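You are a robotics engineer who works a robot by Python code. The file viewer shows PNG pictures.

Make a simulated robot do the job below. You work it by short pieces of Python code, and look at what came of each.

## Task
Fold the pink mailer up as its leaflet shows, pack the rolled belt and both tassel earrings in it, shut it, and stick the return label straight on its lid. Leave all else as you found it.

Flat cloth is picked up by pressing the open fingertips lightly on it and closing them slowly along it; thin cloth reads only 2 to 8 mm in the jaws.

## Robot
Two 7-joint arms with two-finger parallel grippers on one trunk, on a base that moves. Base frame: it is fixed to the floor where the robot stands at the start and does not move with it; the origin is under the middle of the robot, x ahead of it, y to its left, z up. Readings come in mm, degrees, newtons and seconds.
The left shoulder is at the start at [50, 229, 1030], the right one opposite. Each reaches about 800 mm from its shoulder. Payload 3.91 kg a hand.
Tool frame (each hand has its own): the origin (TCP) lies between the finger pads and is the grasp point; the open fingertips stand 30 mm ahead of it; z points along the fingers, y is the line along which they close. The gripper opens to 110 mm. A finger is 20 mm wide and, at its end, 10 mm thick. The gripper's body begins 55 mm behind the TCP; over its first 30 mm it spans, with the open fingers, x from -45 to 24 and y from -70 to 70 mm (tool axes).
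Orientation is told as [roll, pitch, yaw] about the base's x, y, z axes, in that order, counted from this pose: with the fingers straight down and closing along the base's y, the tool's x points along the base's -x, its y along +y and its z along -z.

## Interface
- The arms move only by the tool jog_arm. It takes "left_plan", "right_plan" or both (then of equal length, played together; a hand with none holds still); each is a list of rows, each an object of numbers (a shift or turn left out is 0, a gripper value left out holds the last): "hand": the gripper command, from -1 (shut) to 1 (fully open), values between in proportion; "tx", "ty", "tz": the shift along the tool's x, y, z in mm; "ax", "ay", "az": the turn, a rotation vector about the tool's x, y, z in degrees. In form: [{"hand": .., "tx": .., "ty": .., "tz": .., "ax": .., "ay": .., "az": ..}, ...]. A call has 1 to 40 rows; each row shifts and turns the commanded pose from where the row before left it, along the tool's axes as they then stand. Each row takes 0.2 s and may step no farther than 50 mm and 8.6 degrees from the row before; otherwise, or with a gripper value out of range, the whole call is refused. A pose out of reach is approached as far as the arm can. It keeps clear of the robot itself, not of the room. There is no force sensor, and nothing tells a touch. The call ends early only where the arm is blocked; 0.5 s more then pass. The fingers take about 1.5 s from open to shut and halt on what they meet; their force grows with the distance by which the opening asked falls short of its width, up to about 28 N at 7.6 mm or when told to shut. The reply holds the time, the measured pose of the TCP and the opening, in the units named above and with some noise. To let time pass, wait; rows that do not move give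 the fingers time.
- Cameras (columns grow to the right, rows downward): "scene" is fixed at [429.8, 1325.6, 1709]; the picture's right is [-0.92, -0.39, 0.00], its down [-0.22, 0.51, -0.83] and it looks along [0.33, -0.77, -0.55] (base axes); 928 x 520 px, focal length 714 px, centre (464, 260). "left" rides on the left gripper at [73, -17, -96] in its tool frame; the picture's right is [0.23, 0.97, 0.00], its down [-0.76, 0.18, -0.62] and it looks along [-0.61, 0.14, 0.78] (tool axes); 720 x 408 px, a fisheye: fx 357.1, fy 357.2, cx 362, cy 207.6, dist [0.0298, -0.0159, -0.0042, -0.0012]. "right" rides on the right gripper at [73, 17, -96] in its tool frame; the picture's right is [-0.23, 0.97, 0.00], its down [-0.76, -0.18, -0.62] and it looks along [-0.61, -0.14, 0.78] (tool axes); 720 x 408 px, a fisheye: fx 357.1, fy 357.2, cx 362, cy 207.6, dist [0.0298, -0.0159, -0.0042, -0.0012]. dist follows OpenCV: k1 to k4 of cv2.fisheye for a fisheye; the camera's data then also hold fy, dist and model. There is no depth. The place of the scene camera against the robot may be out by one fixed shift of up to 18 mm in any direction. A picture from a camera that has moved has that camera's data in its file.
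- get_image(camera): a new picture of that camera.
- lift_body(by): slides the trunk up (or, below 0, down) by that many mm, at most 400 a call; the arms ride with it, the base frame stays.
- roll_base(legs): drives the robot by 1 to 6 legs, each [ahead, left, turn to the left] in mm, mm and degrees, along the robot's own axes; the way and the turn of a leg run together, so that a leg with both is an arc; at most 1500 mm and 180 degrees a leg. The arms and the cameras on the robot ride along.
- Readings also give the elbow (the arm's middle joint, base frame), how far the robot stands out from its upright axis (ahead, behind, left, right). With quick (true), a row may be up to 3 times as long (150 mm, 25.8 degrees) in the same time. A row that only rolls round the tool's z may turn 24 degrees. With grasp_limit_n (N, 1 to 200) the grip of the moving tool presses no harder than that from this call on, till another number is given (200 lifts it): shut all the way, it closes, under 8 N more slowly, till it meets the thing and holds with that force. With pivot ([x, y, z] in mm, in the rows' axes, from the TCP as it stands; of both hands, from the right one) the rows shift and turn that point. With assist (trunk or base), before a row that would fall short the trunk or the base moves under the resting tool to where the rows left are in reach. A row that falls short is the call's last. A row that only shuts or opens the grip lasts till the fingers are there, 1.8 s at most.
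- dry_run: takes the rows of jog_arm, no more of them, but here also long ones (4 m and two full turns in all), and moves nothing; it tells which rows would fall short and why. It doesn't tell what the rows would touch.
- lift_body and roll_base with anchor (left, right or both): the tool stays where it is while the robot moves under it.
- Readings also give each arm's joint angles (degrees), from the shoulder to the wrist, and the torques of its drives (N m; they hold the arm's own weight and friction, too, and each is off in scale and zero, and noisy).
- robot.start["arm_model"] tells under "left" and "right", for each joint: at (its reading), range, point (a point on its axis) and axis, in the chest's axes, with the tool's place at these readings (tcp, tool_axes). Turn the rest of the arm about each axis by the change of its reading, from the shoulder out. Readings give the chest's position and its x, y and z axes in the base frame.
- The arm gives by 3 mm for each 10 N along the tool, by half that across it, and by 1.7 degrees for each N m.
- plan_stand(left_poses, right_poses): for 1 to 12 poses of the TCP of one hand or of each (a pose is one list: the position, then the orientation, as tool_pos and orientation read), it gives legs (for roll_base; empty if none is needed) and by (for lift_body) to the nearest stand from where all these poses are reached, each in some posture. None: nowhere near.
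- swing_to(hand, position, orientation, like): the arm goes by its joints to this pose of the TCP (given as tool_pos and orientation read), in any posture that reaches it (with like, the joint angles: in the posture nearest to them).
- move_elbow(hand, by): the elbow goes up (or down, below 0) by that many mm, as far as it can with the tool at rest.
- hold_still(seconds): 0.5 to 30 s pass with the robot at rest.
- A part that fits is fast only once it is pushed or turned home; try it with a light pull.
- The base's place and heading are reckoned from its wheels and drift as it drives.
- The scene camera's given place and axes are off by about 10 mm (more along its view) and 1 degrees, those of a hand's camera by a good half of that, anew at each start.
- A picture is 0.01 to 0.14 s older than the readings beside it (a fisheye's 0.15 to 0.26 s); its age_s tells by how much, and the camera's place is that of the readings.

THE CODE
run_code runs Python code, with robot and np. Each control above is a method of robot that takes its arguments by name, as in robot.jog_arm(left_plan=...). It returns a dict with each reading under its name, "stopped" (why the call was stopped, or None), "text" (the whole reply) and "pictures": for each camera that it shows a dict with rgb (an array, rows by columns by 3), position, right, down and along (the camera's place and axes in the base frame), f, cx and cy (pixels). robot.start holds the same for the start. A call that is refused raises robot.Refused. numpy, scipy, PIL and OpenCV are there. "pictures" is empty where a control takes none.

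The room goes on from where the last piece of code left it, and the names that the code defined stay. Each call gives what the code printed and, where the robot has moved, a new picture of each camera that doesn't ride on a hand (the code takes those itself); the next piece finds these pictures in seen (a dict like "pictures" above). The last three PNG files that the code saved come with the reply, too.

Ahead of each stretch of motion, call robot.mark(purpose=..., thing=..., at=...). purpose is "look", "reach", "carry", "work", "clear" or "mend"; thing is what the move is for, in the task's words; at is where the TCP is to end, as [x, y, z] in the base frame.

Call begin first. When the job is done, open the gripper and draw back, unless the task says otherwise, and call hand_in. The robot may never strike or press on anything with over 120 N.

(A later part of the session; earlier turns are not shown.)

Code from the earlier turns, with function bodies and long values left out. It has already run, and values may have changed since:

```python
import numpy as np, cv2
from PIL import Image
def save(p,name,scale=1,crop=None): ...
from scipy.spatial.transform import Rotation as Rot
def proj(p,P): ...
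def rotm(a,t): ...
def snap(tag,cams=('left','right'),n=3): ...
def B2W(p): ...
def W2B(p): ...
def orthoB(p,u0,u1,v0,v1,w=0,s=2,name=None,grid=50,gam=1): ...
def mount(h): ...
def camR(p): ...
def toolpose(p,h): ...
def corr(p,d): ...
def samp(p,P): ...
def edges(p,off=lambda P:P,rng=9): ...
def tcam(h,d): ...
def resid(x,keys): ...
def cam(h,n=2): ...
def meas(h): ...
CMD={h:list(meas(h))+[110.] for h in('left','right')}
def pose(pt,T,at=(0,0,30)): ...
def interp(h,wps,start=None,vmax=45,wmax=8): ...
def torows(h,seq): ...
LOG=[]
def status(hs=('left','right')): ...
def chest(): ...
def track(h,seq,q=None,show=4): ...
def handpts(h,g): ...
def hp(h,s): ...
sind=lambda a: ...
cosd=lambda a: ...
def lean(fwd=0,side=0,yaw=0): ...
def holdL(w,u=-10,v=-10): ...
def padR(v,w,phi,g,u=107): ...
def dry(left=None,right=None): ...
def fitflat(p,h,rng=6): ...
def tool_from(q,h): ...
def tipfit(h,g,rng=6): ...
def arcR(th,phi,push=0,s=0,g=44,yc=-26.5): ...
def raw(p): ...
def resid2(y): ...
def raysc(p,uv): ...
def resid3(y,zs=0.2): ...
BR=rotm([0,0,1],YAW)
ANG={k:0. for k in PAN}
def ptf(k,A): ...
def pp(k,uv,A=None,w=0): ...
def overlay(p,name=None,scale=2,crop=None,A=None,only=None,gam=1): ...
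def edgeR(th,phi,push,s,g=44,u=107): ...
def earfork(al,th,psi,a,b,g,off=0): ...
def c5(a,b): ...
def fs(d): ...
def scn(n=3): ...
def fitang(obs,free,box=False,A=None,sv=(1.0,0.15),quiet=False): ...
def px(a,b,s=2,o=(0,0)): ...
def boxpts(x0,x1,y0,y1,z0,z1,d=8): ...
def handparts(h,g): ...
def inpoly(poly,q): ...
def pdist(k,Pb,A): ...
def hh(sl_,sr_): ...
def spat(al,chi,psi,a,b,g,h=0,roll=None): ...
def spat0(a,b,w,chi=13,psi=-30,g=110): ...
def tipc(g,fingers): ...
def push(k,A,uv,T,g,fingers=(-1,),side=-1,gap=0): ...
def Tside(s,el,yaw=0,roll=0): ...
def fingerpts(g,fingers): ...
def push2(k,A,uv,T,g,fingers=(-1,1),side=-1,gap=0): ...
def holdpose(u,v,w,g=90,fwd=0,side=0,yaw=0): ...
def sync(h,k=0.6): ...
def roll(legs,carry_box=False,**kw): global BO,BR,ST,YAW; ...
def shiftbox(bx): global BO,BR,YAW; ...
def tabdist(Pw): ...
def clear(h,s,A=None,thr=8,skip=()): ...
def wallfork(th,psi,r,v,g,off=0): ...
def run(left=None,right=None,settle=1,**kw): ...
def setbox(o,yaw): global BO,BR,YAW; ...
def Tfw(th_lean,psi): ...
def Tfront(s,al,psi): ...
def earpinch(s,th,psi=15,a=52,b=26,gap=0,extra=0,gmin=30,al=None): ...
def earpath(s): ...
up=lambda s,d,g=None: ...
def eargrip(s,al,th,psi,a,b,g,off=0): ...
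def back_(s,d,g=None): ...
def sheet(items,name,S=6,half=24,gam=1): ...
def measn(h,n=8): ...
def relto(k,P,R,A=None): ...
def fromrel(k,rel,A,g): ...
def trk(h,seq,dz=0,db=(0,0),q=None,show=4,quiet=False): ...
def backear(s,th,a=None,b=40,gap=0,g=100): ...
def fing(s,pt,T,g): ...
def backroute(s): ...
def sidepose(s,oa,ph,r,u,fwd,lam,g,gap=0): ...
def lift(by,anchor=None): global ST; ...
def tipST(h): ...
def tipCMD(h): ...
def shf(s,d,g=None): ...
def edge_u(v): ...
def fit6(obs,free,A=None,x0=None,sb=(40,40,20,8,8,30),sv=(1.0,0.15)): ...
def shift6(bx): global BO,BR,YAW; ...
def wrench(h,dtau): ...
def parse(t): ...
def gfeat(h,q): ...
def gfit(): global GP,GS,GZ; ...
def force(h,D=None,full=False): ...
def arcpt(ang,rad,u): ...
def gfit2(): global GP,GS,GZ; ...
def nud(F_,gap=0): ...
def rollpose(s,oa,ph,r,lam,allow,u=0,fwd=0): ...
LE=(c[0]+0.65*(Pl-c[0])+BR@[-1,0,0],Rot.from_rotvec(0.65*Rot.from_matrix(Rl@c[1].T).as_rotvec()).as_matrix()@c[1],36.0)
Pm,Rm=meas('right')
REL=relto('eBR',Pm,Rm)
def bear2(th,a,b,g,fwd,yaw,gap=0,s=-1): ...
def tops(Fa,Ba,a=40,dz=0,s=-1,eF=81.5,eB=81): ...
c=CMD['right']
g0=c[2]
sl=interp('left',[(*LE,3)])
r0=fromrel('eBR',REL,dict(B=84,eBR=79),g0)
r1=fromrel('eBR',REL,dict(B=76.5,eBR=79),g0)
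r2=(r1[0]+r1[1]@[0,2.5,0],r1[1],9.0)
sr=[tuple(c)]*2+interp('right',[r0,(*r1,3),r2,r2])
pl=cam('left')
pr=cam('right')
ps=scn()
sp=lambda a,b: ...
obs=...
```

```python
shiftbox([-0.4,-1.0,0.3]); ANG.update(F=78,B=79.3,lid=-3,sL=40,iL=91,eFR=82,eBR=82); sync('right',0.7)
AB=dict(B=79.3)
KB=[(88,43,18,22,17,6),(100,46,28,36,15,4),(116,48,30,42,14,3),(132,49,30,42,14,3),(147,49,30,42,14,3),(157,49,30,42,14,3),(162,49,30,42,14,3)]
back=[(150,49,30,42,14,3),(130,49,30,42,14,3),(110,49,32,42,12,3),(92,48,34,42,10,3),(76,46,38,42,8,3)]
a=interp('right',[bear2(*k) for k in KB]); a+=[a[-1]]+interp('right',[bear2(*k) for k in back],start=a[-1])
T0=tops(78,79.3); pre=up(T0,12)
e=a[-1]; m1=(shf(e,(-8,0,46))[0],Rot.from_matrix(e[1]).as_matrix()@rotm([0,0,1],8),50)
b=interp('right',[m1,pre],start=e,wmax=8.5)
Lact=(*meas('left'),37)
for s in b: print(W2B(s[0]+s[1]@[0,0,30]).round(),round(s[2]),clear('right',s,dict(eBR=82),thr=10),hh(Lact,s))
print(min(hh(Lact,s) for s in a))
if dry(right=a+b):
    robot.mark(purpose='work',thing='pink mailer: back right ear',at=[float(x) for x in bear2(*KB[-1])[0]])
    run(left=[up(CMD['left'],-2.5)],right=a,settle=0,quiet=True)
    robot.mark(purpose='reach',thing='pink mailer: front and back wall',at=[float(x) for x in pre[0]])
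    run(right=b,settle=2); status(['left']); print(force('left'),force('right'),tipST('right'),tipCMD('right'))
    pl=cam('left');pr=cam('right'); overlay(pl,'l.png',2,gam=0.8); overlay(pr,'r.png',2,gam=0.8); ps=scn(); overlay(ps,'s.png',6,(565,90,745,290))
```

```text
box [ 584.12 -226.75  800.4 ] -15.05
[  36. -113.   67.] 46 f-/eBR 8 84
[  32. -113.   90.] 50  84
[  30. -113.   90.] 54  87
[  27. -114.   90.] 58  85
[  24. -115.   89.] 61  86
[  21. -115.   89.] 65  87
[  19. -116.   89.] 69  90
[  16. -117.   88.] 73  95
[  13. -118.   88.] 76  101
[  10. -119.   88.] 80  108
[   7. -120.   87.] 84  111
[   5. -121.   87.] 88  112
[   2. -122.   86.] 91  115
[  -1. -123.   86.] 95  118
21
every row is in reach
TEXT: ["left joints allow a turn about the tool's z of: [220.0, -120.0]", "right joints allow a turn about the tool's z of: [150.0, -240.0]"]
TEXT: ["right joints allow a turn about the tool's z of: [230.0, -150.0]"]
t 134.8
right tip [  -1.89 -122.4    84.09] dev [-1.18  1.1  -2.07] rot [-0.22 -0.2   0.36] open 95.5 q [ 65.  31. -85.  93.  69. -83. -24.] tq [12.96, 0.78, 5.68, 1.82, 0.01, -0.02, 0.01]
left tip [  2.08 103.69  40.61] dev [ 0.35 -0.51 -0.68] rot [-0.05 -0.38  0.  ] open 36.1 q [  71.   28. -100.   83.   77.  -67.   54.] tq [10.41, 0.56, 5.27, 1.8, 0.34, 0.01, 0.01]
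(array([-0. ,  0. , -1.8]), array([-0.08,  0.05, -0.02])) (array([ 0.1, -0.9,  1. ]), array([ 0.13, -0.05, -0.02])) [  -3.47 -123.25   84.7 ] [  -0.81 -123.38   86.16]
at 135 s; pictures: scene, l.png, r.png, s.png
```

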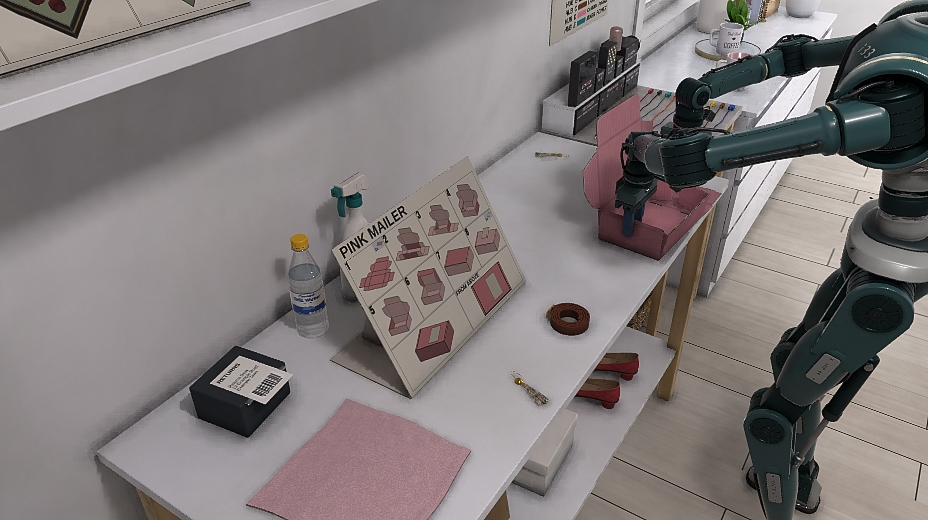

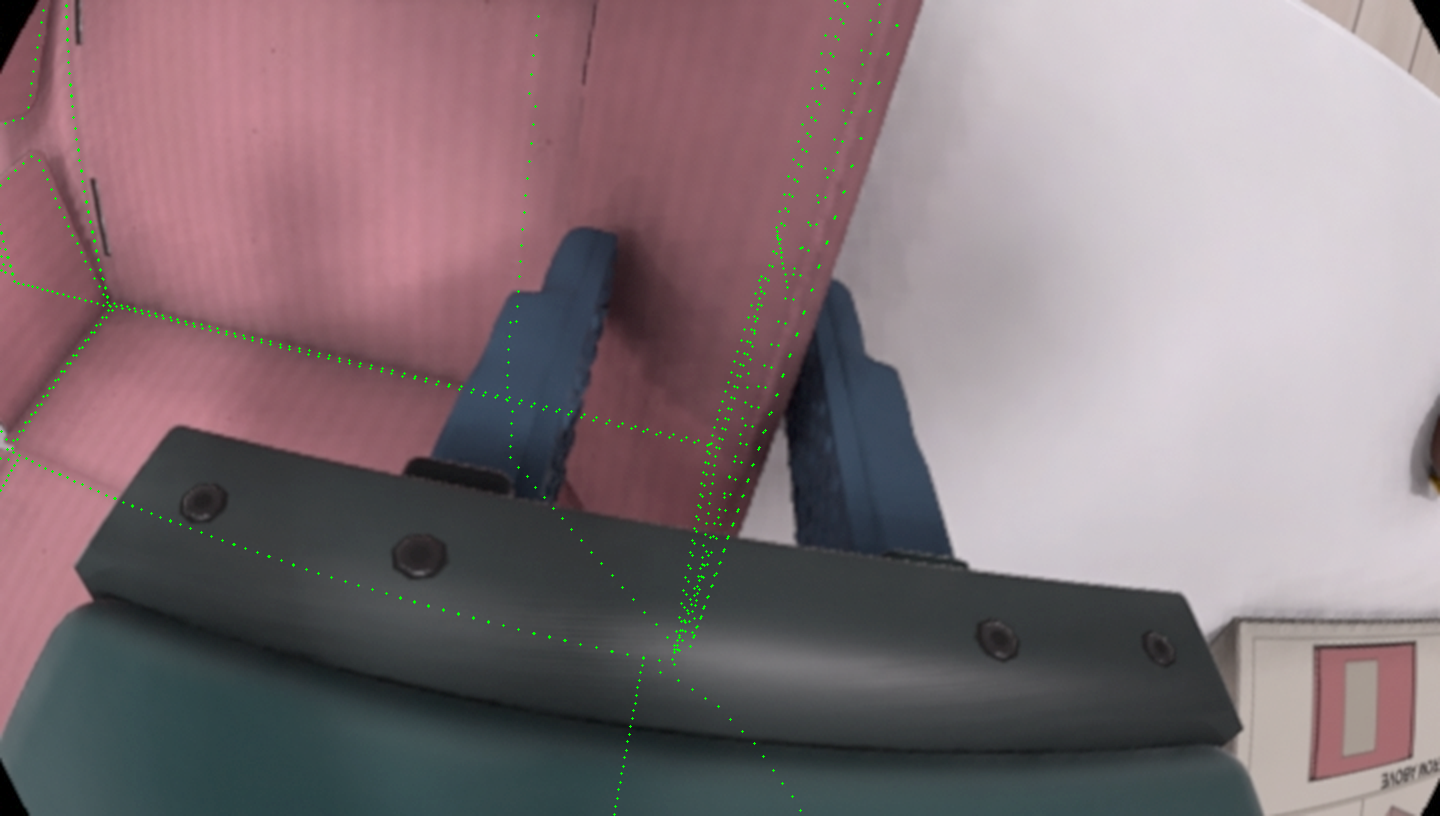

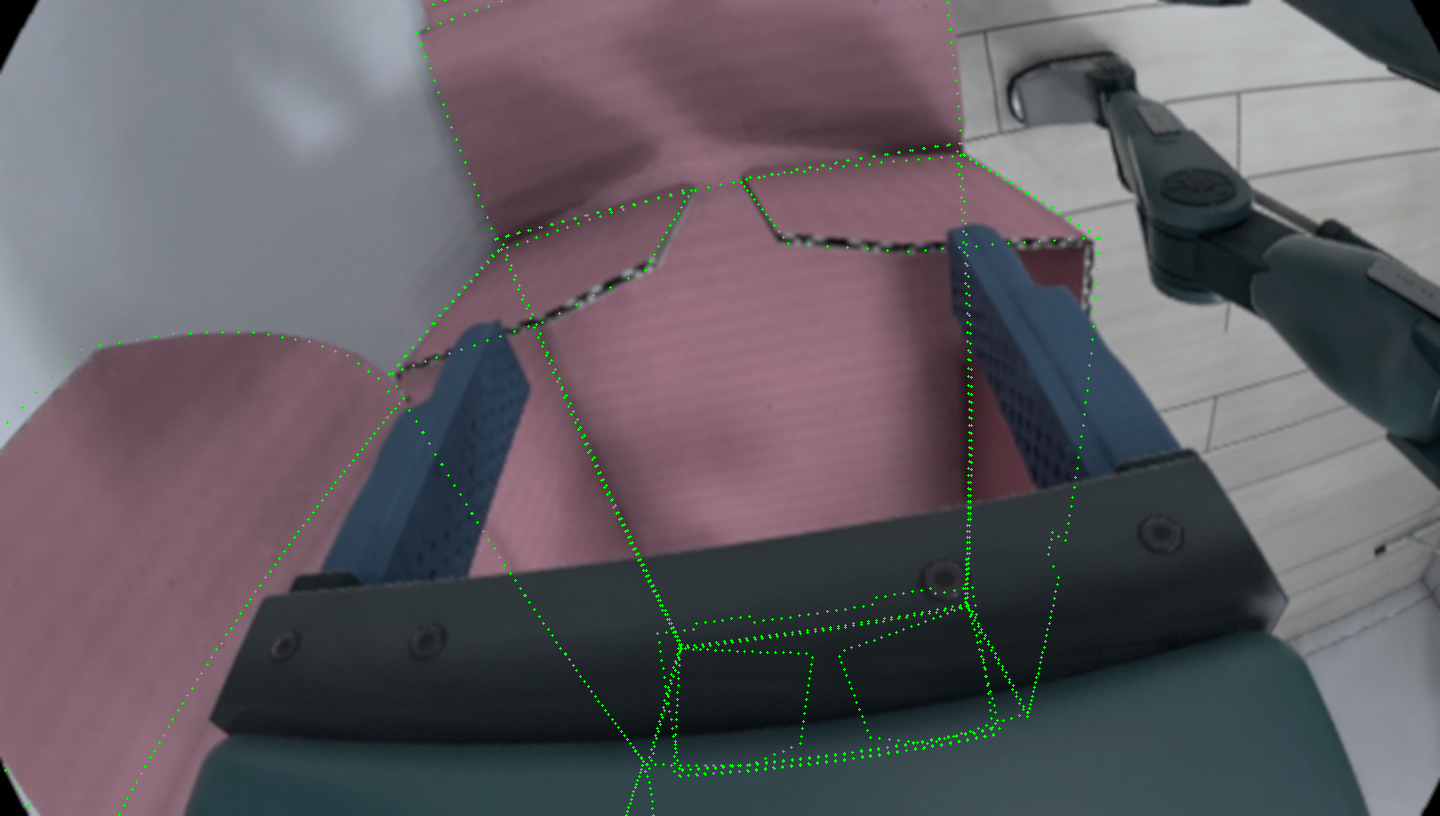

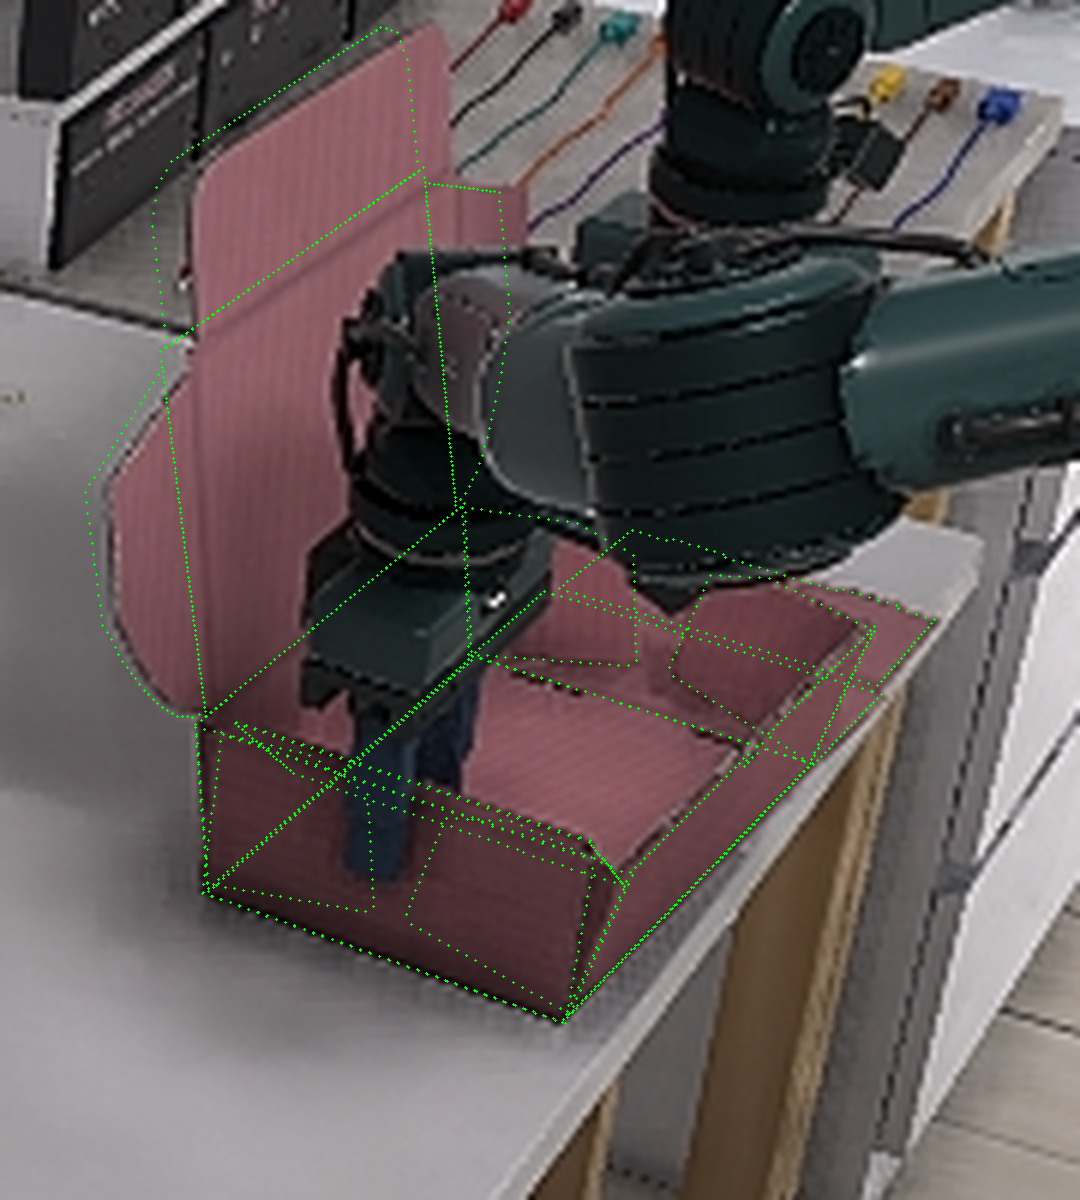

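```python
obs=[(pr,'eBR',(81,-189.4,-0.8),px(692,188)),(pr,'eBR',(130,-189.4,-0.8),px(656,264)),(pr,'eBR',(147.5,-118,-0.8),px(398,375)),(pr,'eFR',(-81,-189.4,-0.8),px(746,181)),(pr,'eFR',(-130,-189.4,-0.8),px(781,238)),(pr,'eFR',(-147.5,-118,-0.8),px(1090,241)),
(pr,'oR',(77,-193.2),px(419,33)),(pr,'oR',(-77,-121),px(961,147)),(pr,'oR',(77,-121),px(497,238)),(pr,'fR',(214,-173.3),px(98,351)),
(pl,'iL',(-28,274,-0.8),px(582,84)),(pl,'base',(-24,-113.5),px(79,44)),(pl,'base',(24,-113.5),px(93,179)),(pl,'base',(56,-113.5),px(107,255))]
sheet([(o[0],o[3]) for o in obs],'sh.png',gam=0.7)
a,bx=fit6(obs,['F','B','lid','iL','eFR','eBR'],A=dict(ANG,oL=90,sL=55,iL=85,B=80),sb=(3,3,0.3,0.15,0.15,1))
```

```text
{'F': (79.8, 0.6), 'B': (80.9, 0.6), 'lid': (-0.5, 1.5), 'iL': (86.0, 0.9), 'eFR': (81.3, 0.7), 'eBR': (81.6, 0.5)} 
box [-0.72  1.01  0.01 -0.03 -0.05 -0.18] [0.93 1.01 0.29 0.13 0.16 0.19] 
res [[1.2, -0.6], [-0.8, 0.5], [1.0, -0.7], [-2.9, -1.8], [0.4, 1.1], [-0.0, 0.8], [-0.1, 1.1], [0.9, -1.3], [-0.4, 0.8], [-0.2, -0.7], [0.0, -0.1], [-0.0, 0.6], [-0.1, -1.1], [0.4, 0.8]]
at 135 s; pictures: sh.png
```

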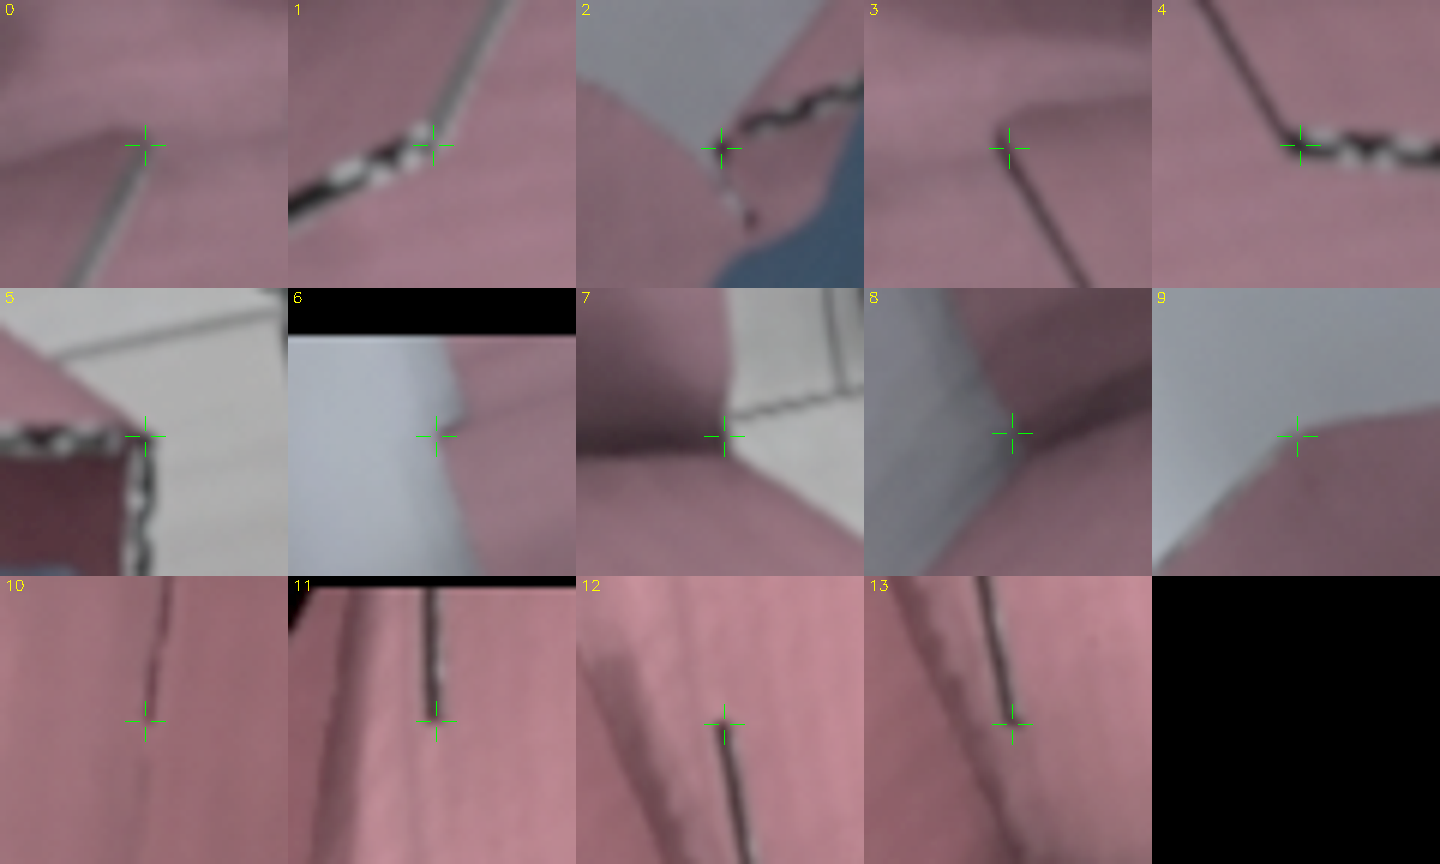

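```python
shiftbox([-0.5,0.7,-0.15]); ANG.update(F=80,B=81,lid=-0.5,sL=55,iL=86,eFR=81.5,eBR=81.5)
CMD['right'][0]=CMD['right'][0]+BR@[-1.4,0.5,-1.3]
a=interp('right',[(*tops(80,81,dz=3),1),(*tops(80,81,dz=-3.5),2),tops(82.7,83.3,dz=-4),tops(85.4,85.7,dz=-4),tops(88,88,dz=-4)])
print([round(s[2],1) for s in a])
robot.mark(purpose='work',thing='pink mailer: front and back wall',at=[float(x) for x in a[-1][0]])
run(right=a,settle=2); ANG.update(F=88,B=88); status(['left']); print(force('left'),force('right'),tipST('right'),tipCMD('right'))
pl=cam('left');pr=cam('right'); overlay(pl,'l.png',2,gam=0.8); overlay(pr,'r.png',2,gam=0.8); ps=scn(); overlay(ps,'s.png',6,(565,90,745,290))
```

```text
box [ 583.82 -225.94  800.4 ] -15.2
[90.4, 90.4, 90.4, 84.1, 77.7, 71.8]
TEXT: ["right joints allow a turn about the tool's z of: [240.0, -150.0]"]
t 136.5
right tip [   0.7  -125.62   68.61] dev [ 0.48 -2.11  3.57] rot [-0.24 -0.38  0.32] open 71.6 q [ 64.  31. -86.  91.  67. -82. -24.] tq [9.26, 1.07, 3.08, 0.65, -0.18, 0.27, -0.07]
left tip [  3.32 103.47  40.24] dev [ 1.39 -0.05 -1.04] rot [-0.01 -0.32 -0.01] open 36.1 q [  71.   27. -100.   83.   77.  -67.   54.] tq [11.14, -0.29, 5.79, 2.08, 0.42, 0.06, 0.04]
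(array([ 0.3, -1.3, -0.1]), array([0.13, 0.14, 0.  ])) (array([ 1.6, -0.2, -9.4]), array([ 0.18, -0.02,  0.06])) [   0.49 -124.44   70.8 ] [   0.03 -123.38   65.04]
at 137 s; pictures: scene, l.png, r.png, s.png
```

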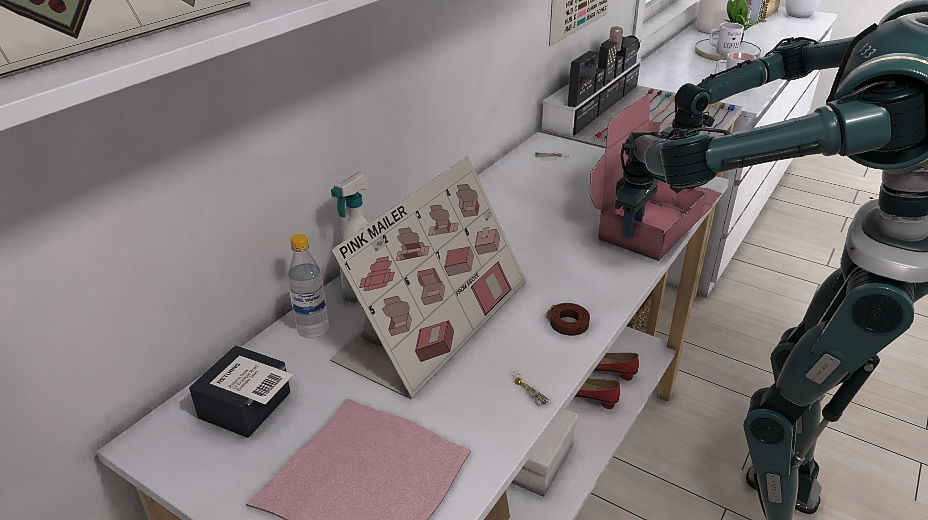

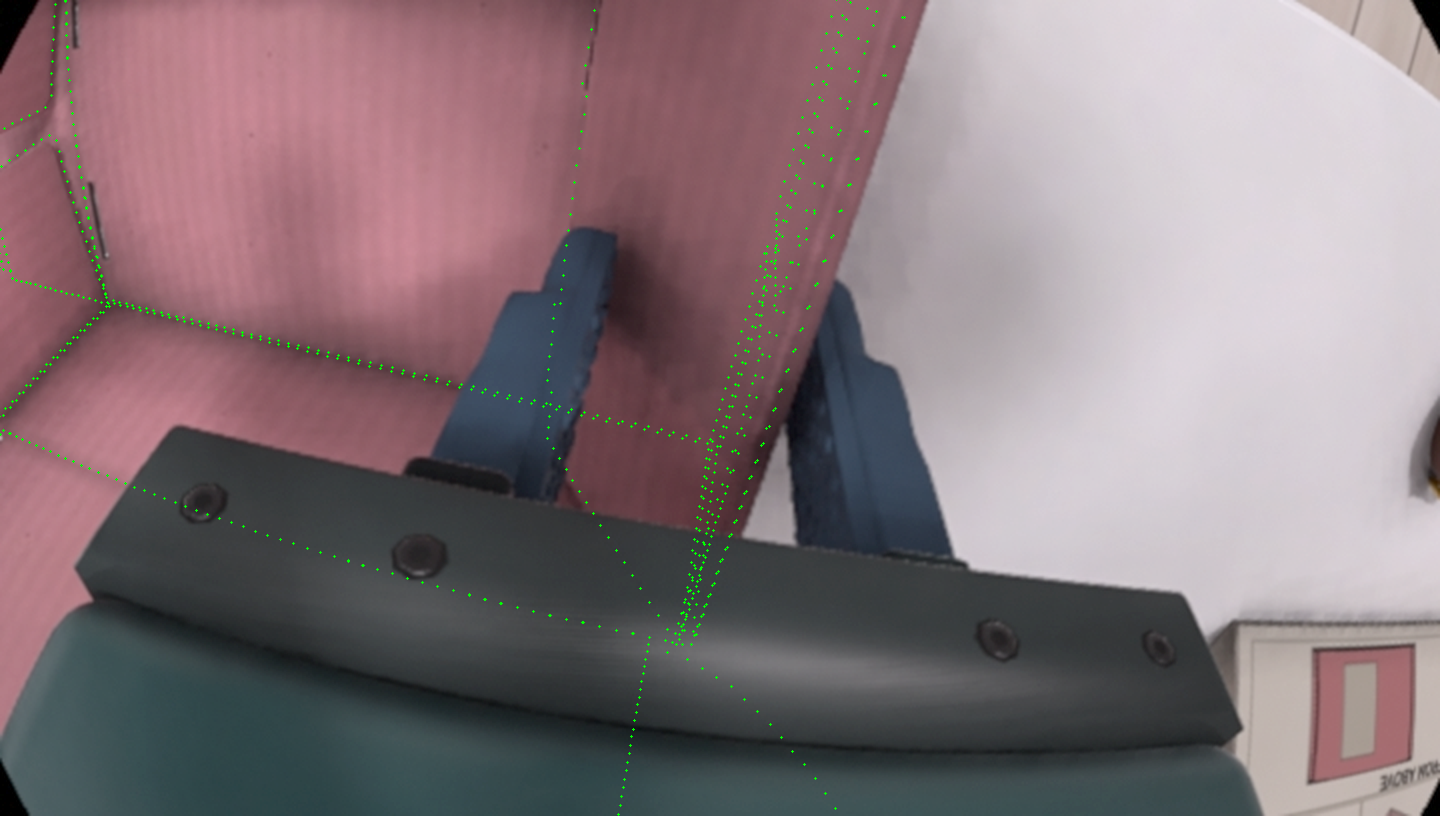

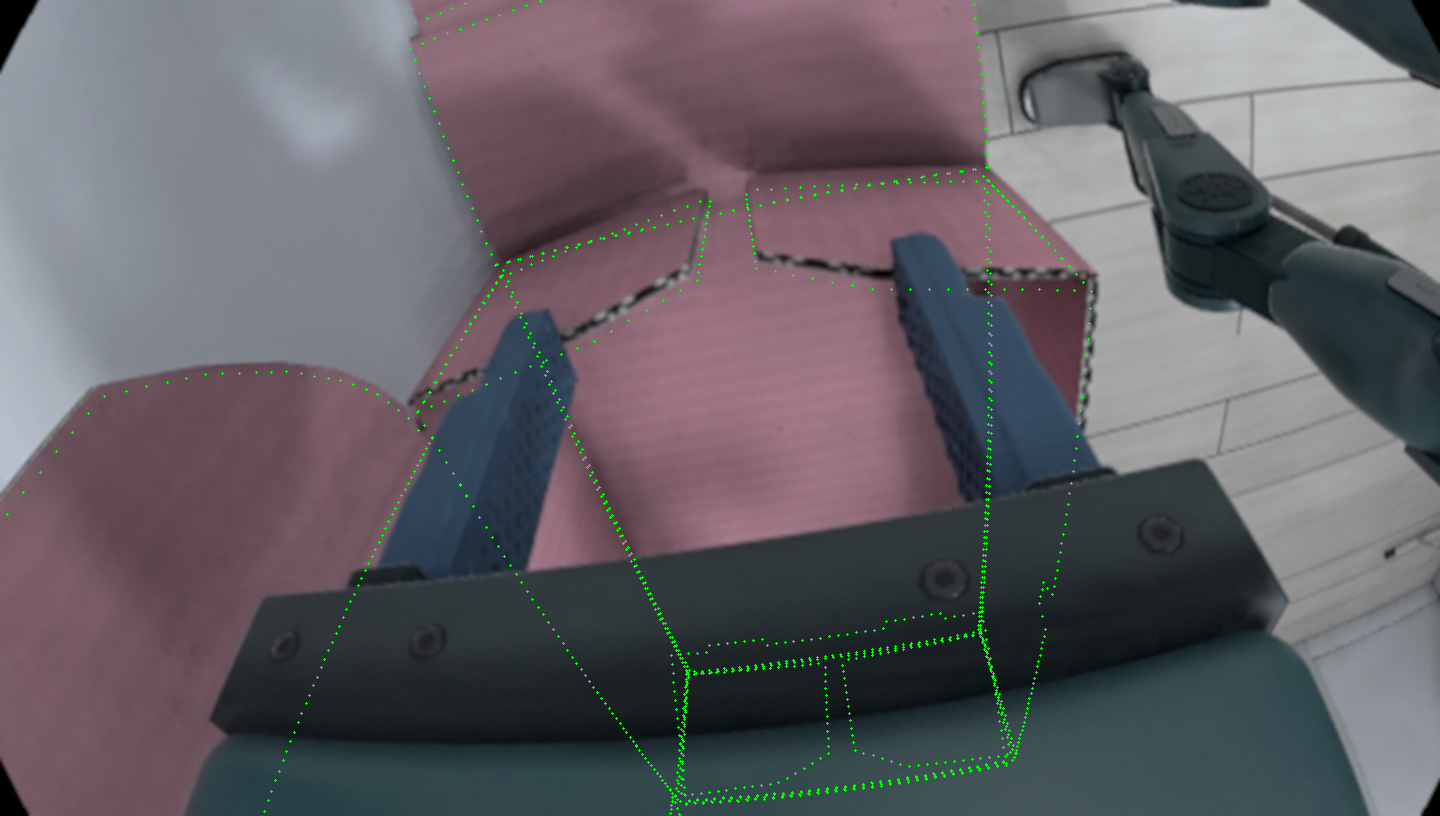

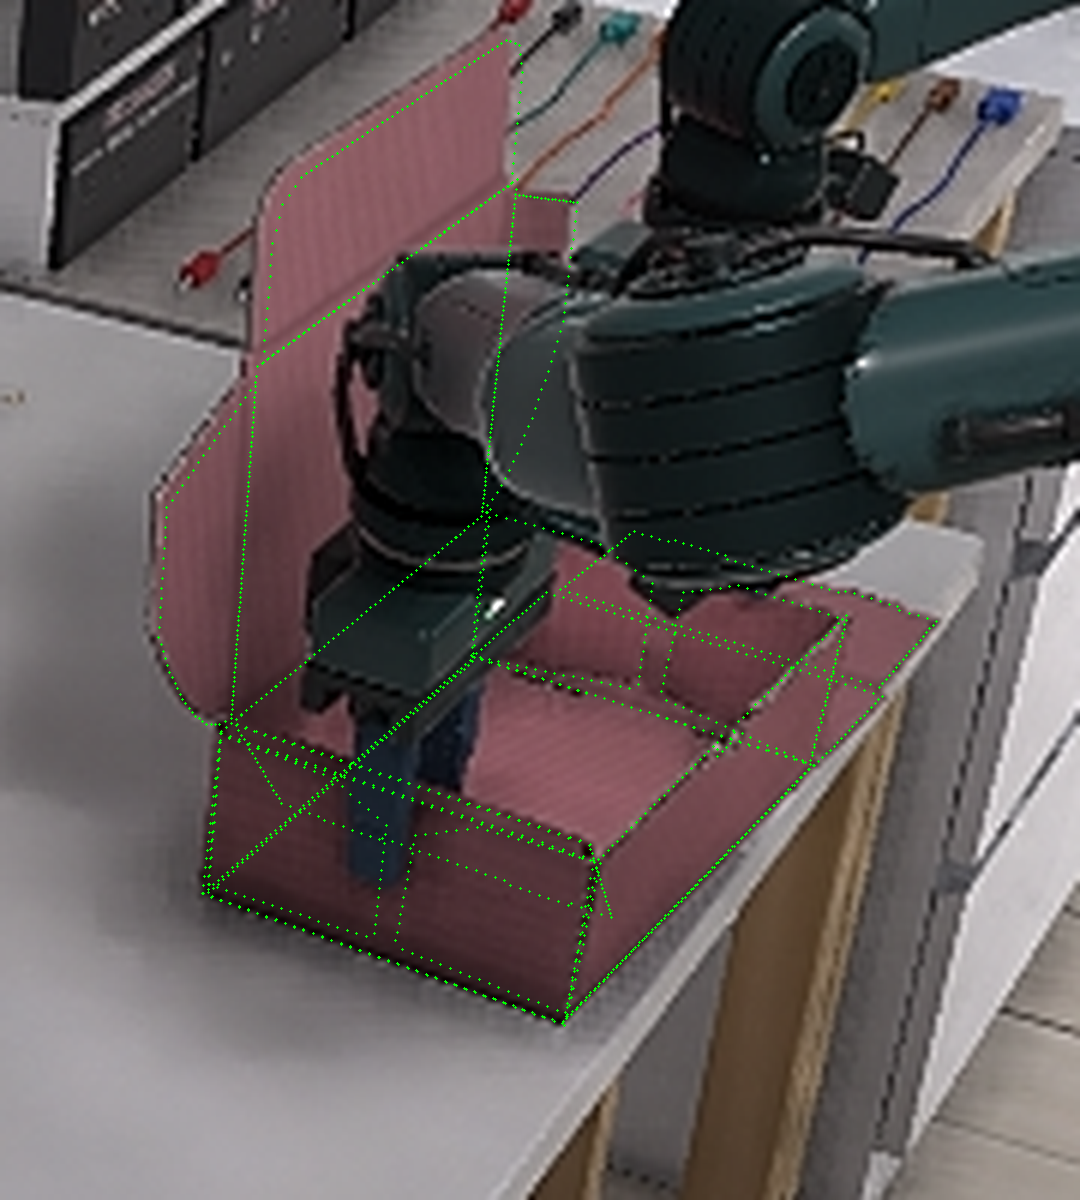

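```python
def rollpose2(s,ph,r,lam,allow,oa=90,u=0,dz=0):
    k='LR'[s<0]; t2=ph/2
    while pp('i'+k,(0,s*274),{**ANG,'o'+k:oa,'s'+k:t2,'i'+k:ph-t2},-0.8)[2]<0.4: t2-=1
    A={'o'+k:oa,'s'+k:t2,'i'+k:ph-t2}; g=30
    for i in range(4):
        P,R,_=push2('i'+k,A,(u,s*(199.6+r)),lean(0,-s*lam),g,(-s,)); q=W2B(P+R@[0,s*g/2,30])
        g+=(120.1+(q[2]+0.8)/np.tan(np.radians(oa))+1.5+allow-s*q[1])/cosd(lam)
    P,R,g=push2('i'+k,A,(u,s*(199.6+r)),lean(0,-s*lam),g,(-s,)); return (P+[0,0,dz],R,g)
K3=[(150,47,3.5,0.5),(158,48,2.5,0.3),(165,48,1.5,0.2),(171,48,0.7,0),(176,48,0,0),(180,48,0,0)]
ks=[rollpose2(1,*k,u=1.5) for k in K3]
for k,s in zip(K3,ks): print(k[0],round(s[2],1),W2B(s[0]+s[1]@[0,-s[2]/2,30]).round(1),W2B(s[0]+s[1]@[0,s[2]/2,30]).round(1))
e=ks[-1]; a=ks+[up(e,-1,4.5),up(e,-4,4.5),up(e,-6.5,4.5),up(e,-6.5,4.5)]
robot.mark(purpose='work',thing='pink mailer: left inner wall',at=[float(x) for x in a[-1][0]])
r=run(left=a,settle=1); ANG.update(sL=90,iL=90); status(['right']); print(force('left'),force('right'),tipST('left'),tipCMD('left'))
pl=cam('left');pr=cam('right'); overlay(pl,'l.png',2,gam=0.8); save(pl,'l2.png',5,(280,0,500,200)); ps=scn(); overlay(ps,'s.png',6,(565,90,745,290))
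```

```text
150 32.6 [ 1.5 89.6 35.8] [  1.5 122.1  33.8]
158 27.4 [ 1.5 94.5 31. ] [  1.5 121.9  29.8]
165 22.2 [ 1.5 99.6 28.2] [  1.5 121.8  27.6]
171 17.1 [  1.5 104.5  27.4] [  1.5 121.6  27.2]
176 12.8 [  1.5 108.8  27.2] [  1.5 121.6  27.2]
180 9.4 [  1.5 112.2  26.8] [  1.5 121.6  26.8]
TEXT: ["left joints allow a turn about the tool's z of: [220.0, -120.0]"]
t 139.1
left tip [  1.98 114.86  24.89] dev [ 0.31 -1.99  4.59] rot [-0.09 -0.33 -0.13] open 8.6 q [  70.   26. -101.   80.   75.  -68.   54.] tq [5.52, 0.15, 2.32, 0.52, 0.07, 0.34, 0.13]
right tip [   0.7  -125.79   68.59] dev [ 0.45 -2.31  3.55] rot [-0.18 -0.42  0.38] open 71.3 q [ 64.  31. -86.  91.  67. -81. -24.] tq [9.4, 1.05, 2.91, 0.74, 0.07, 0.01, 0.0]
(array([  2.6,  -2.1, -16.5]), array([0.19, 0.13, 0.11])) (array([ 0.7, -0.5, -8.3]), array([ 0.09,  0.1 , -0.01])) [  1.42 115.29  27.1 ] [  1.5 116.9  20.3]
at 139 s; pictures: scene, l.png, l2.png, s.png
```

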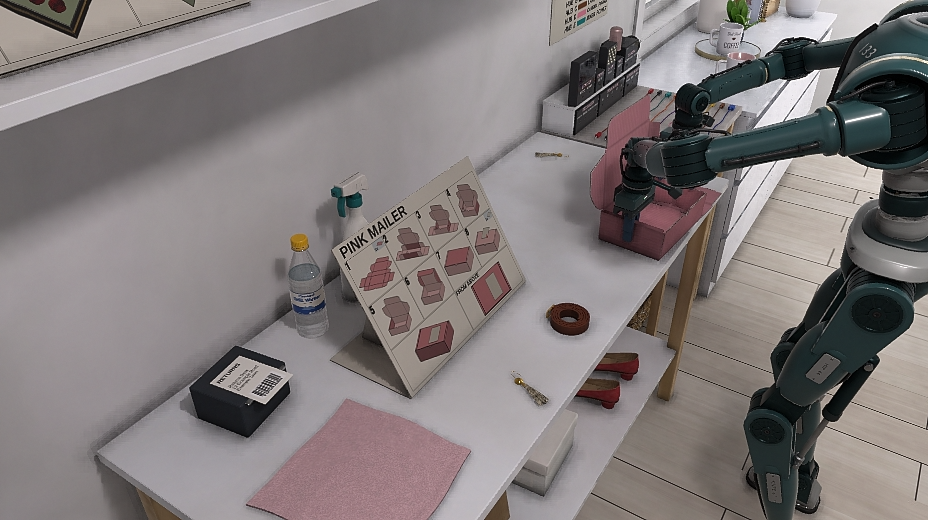

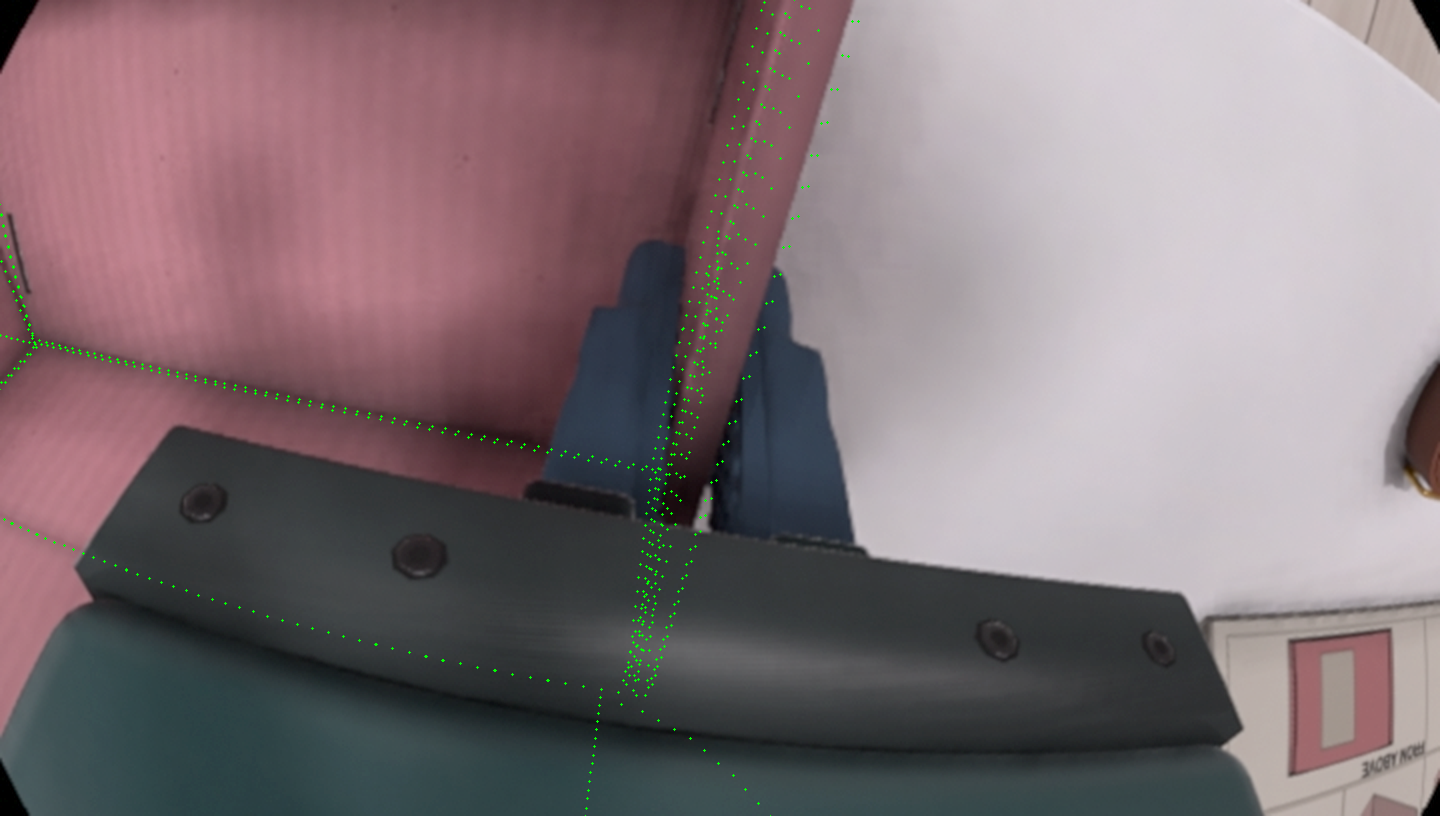

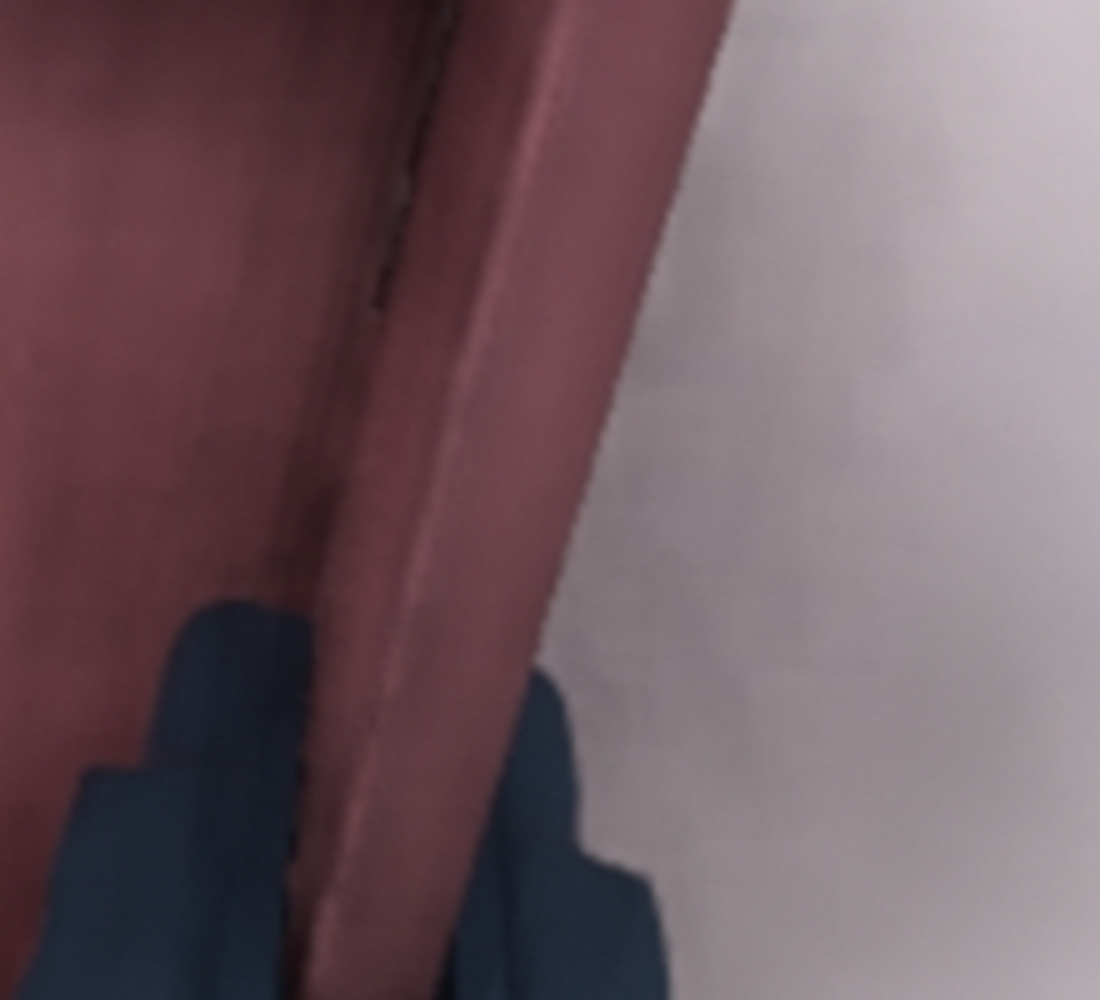

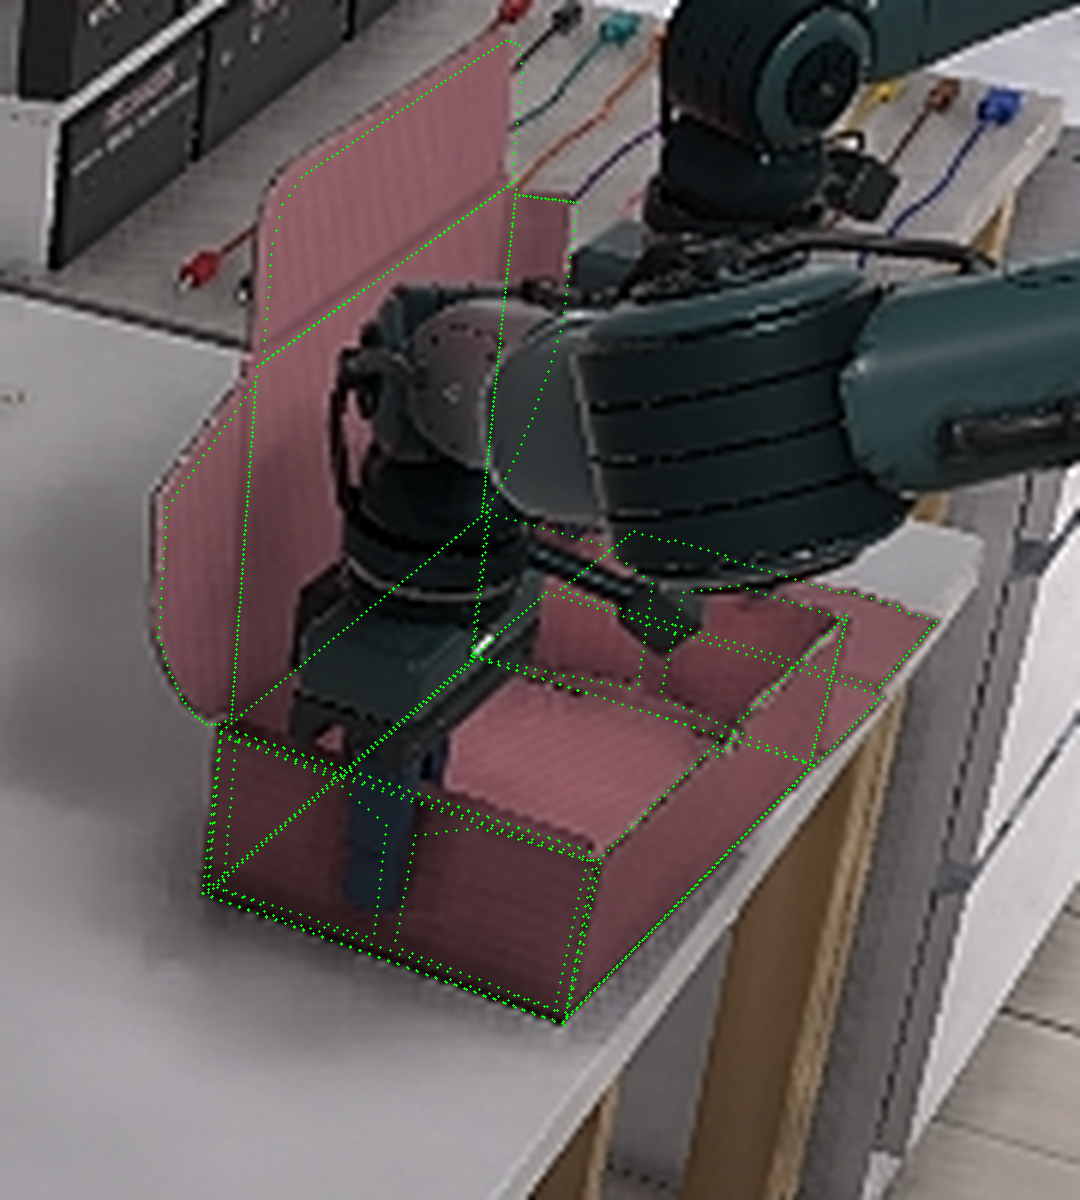

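```python
pl=cam('left',12)
S_=14; crop=(335,0,395,80)
im=np.array(Image.fromarray(pl['rgb']).crop(crop).resize((60*S_,80*S_),Image.BICUBIC)).astype(float); im=(255*np.clip(im/150,0,1)**0.8).astype(np.uint8); im2=im.copy()
for P,c in[((-24,112,0),(0,255,0)),((-24,115,0),(0,255,0)),((-56,112,0),(0,255,0)),((-56,115,0),(0,255,0)),((-28,112.9,0),(0,0,255)),((-52,112.9,0),(0,0,255)),((-40,112.9,72),(255,255,0)),((-40,112.9,36),(255,255,0))]:
    q=(proj(pl,B2W(P))+0.5-crop[:2])*S_; print(P,q.round()); cv2.circle(im2,(int(q[0]),int(q[1])),4,c,1)
Image.fromarray(np.hstack([im,im2])).save('l.png'); print(W2B(pl['position'])); print(LOG[-1][-600:])
```

```text
(-24, 112, 0) [341. 937.]
(-24, 115, 0) [436. 958.]
(-56, 112, 0) [593. -68.]
(-56, 115, 0) [695. -43.]
(-28, 112.9, 0) [399. 822.]
(-52, 112.9, 0) [590.  69.]
(-40, 112.9, 72) [ 544. 1247.]
(-40, 112.9, 36) [511. 733.]
[-67.17 104.46 151.69]
8.0, 1161.0]
right_tool_pos: [551.4, -346.2, 901.2]
right_orientation: [-0.4, 0.1, 74.8]
right_gripper_width: 71.3
right_joint angles: [64.1, 30.7, -85.7, 91.0, 67.2, -81.4, -24.4]
right_joint torques: [9.4, 1.05, 2.91, 0.74, 0.07, 0.01, 0.0]
right_elbow: [349.9, -559.8, 1143.2]
left joints allow a turn about the tool's z of: [220.0, -120.0]
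trunk travel left (down, up): [-482.0, 21.0]
robot x, y, heading: [122.3, -143.2, -10.8]
stands out: [525.0, 295.0, 414.0, 433.0]
chest position: [122.7, -141.6, 1262.5]
chest axes: [[0.9826, -0.1859, 0.0021], [0.1859, 0.9826, 0.0], [-0.0021, 0.0004, 1.0]]
at 139 s; pictures: l.png
```

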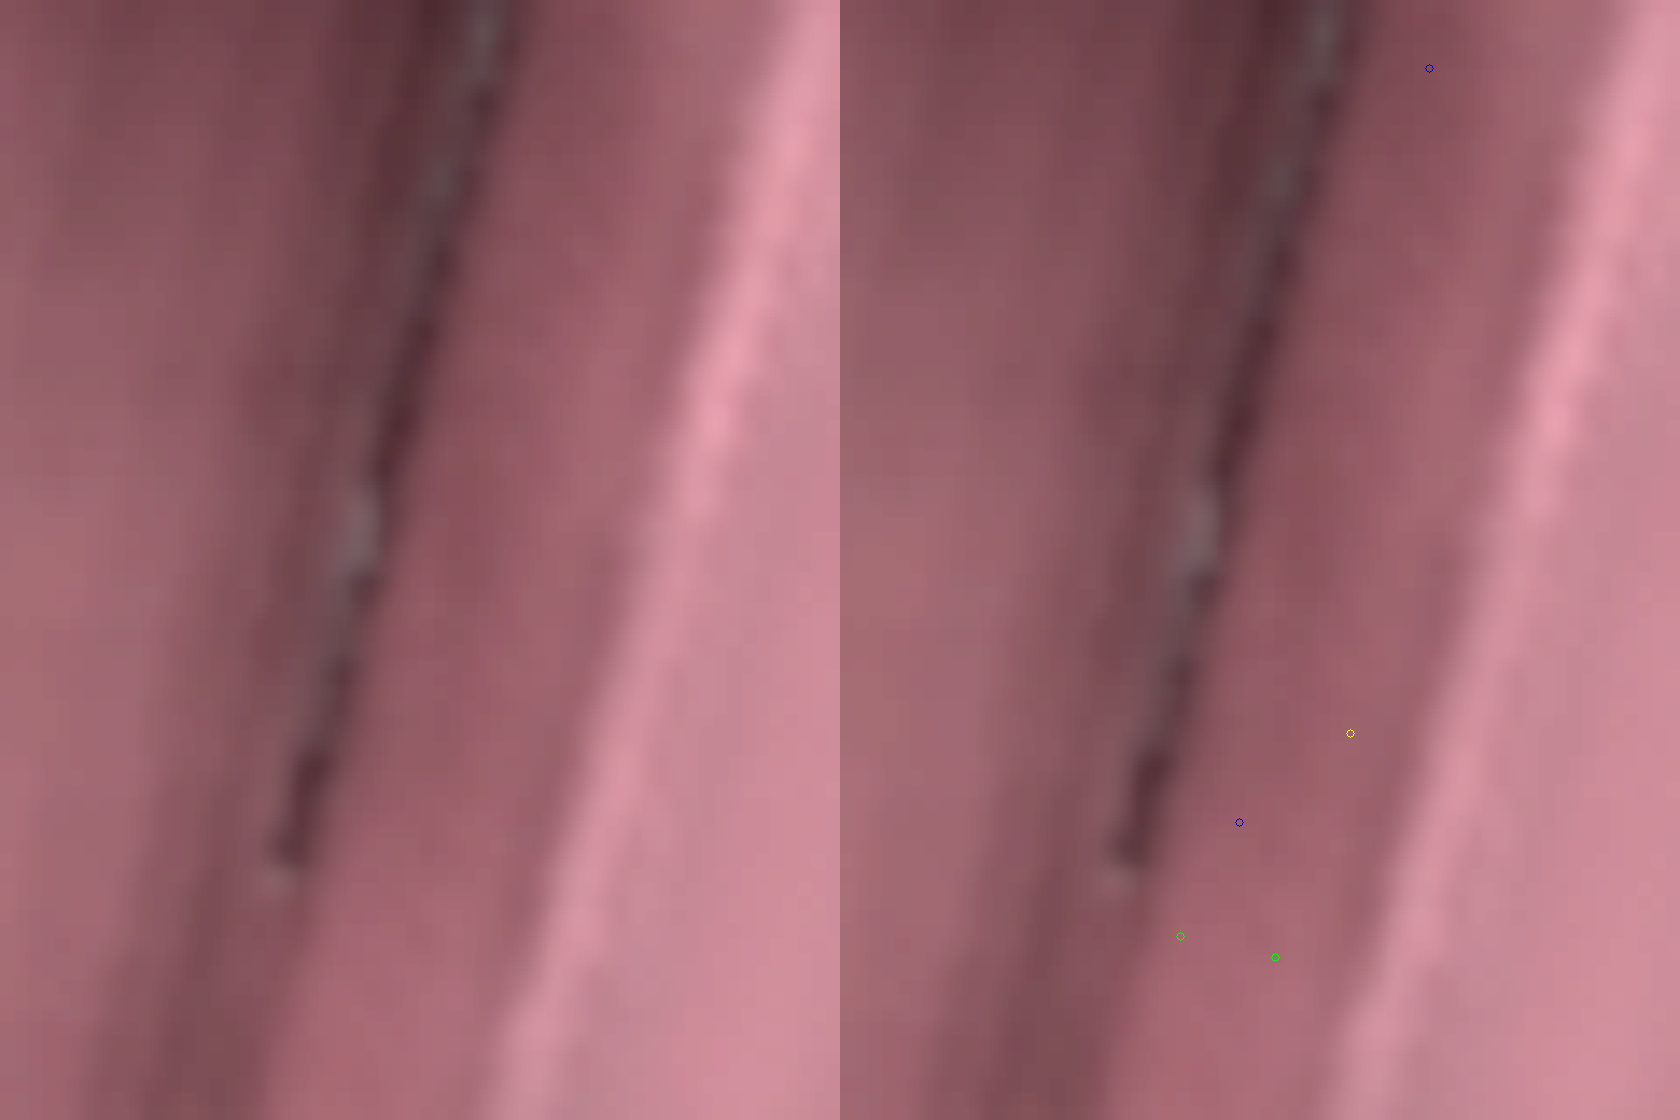

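```python
c=CMD['left']; a=[shf(c,(0,-1,3),12),shf(c,(0,-1.8,3),22)]
robot.mark(purpose='work',thing='pink mailer: left inner wall, check',at=[float(x) for x in a[-1][0]])
r=run(left=a,settle=2); print(force('left'),force('right'),tipST('left'),tipCMD('left'))
pl=cam('left',6); save(pl,'l.png',5,(280,0,500,270)); ps=scn(); save(ps,'s.png',10,(590,170,730,270))
```

```text
TEXT: ["left joints allow a turn about the tool's z of: [220.0, -120.0]"]
t 140.3
left tip [  2.45 114.41  20.15] dev [ 0.79 -0.62 -3.15] rot [-0.14 -0.3  -0.03] open 21.9 q [  70.   26. -101.   80.   74.  -68.   55.] tq [12.64, 2.42, 5.74, 1.37, -0.01, -0.36, 0.04]
(array([-0.5,  3.5,  3.5]), array([-0.31, -0.13,  0.01])) (array([ 2.6,  0.3, -9.1]), array([0.05, 0.18, 0.01])) [  0.56 115.73  22.1 ] [  1.5 115.1  23.3]
at 140 s; pictures: scene, l.png, s.png
```

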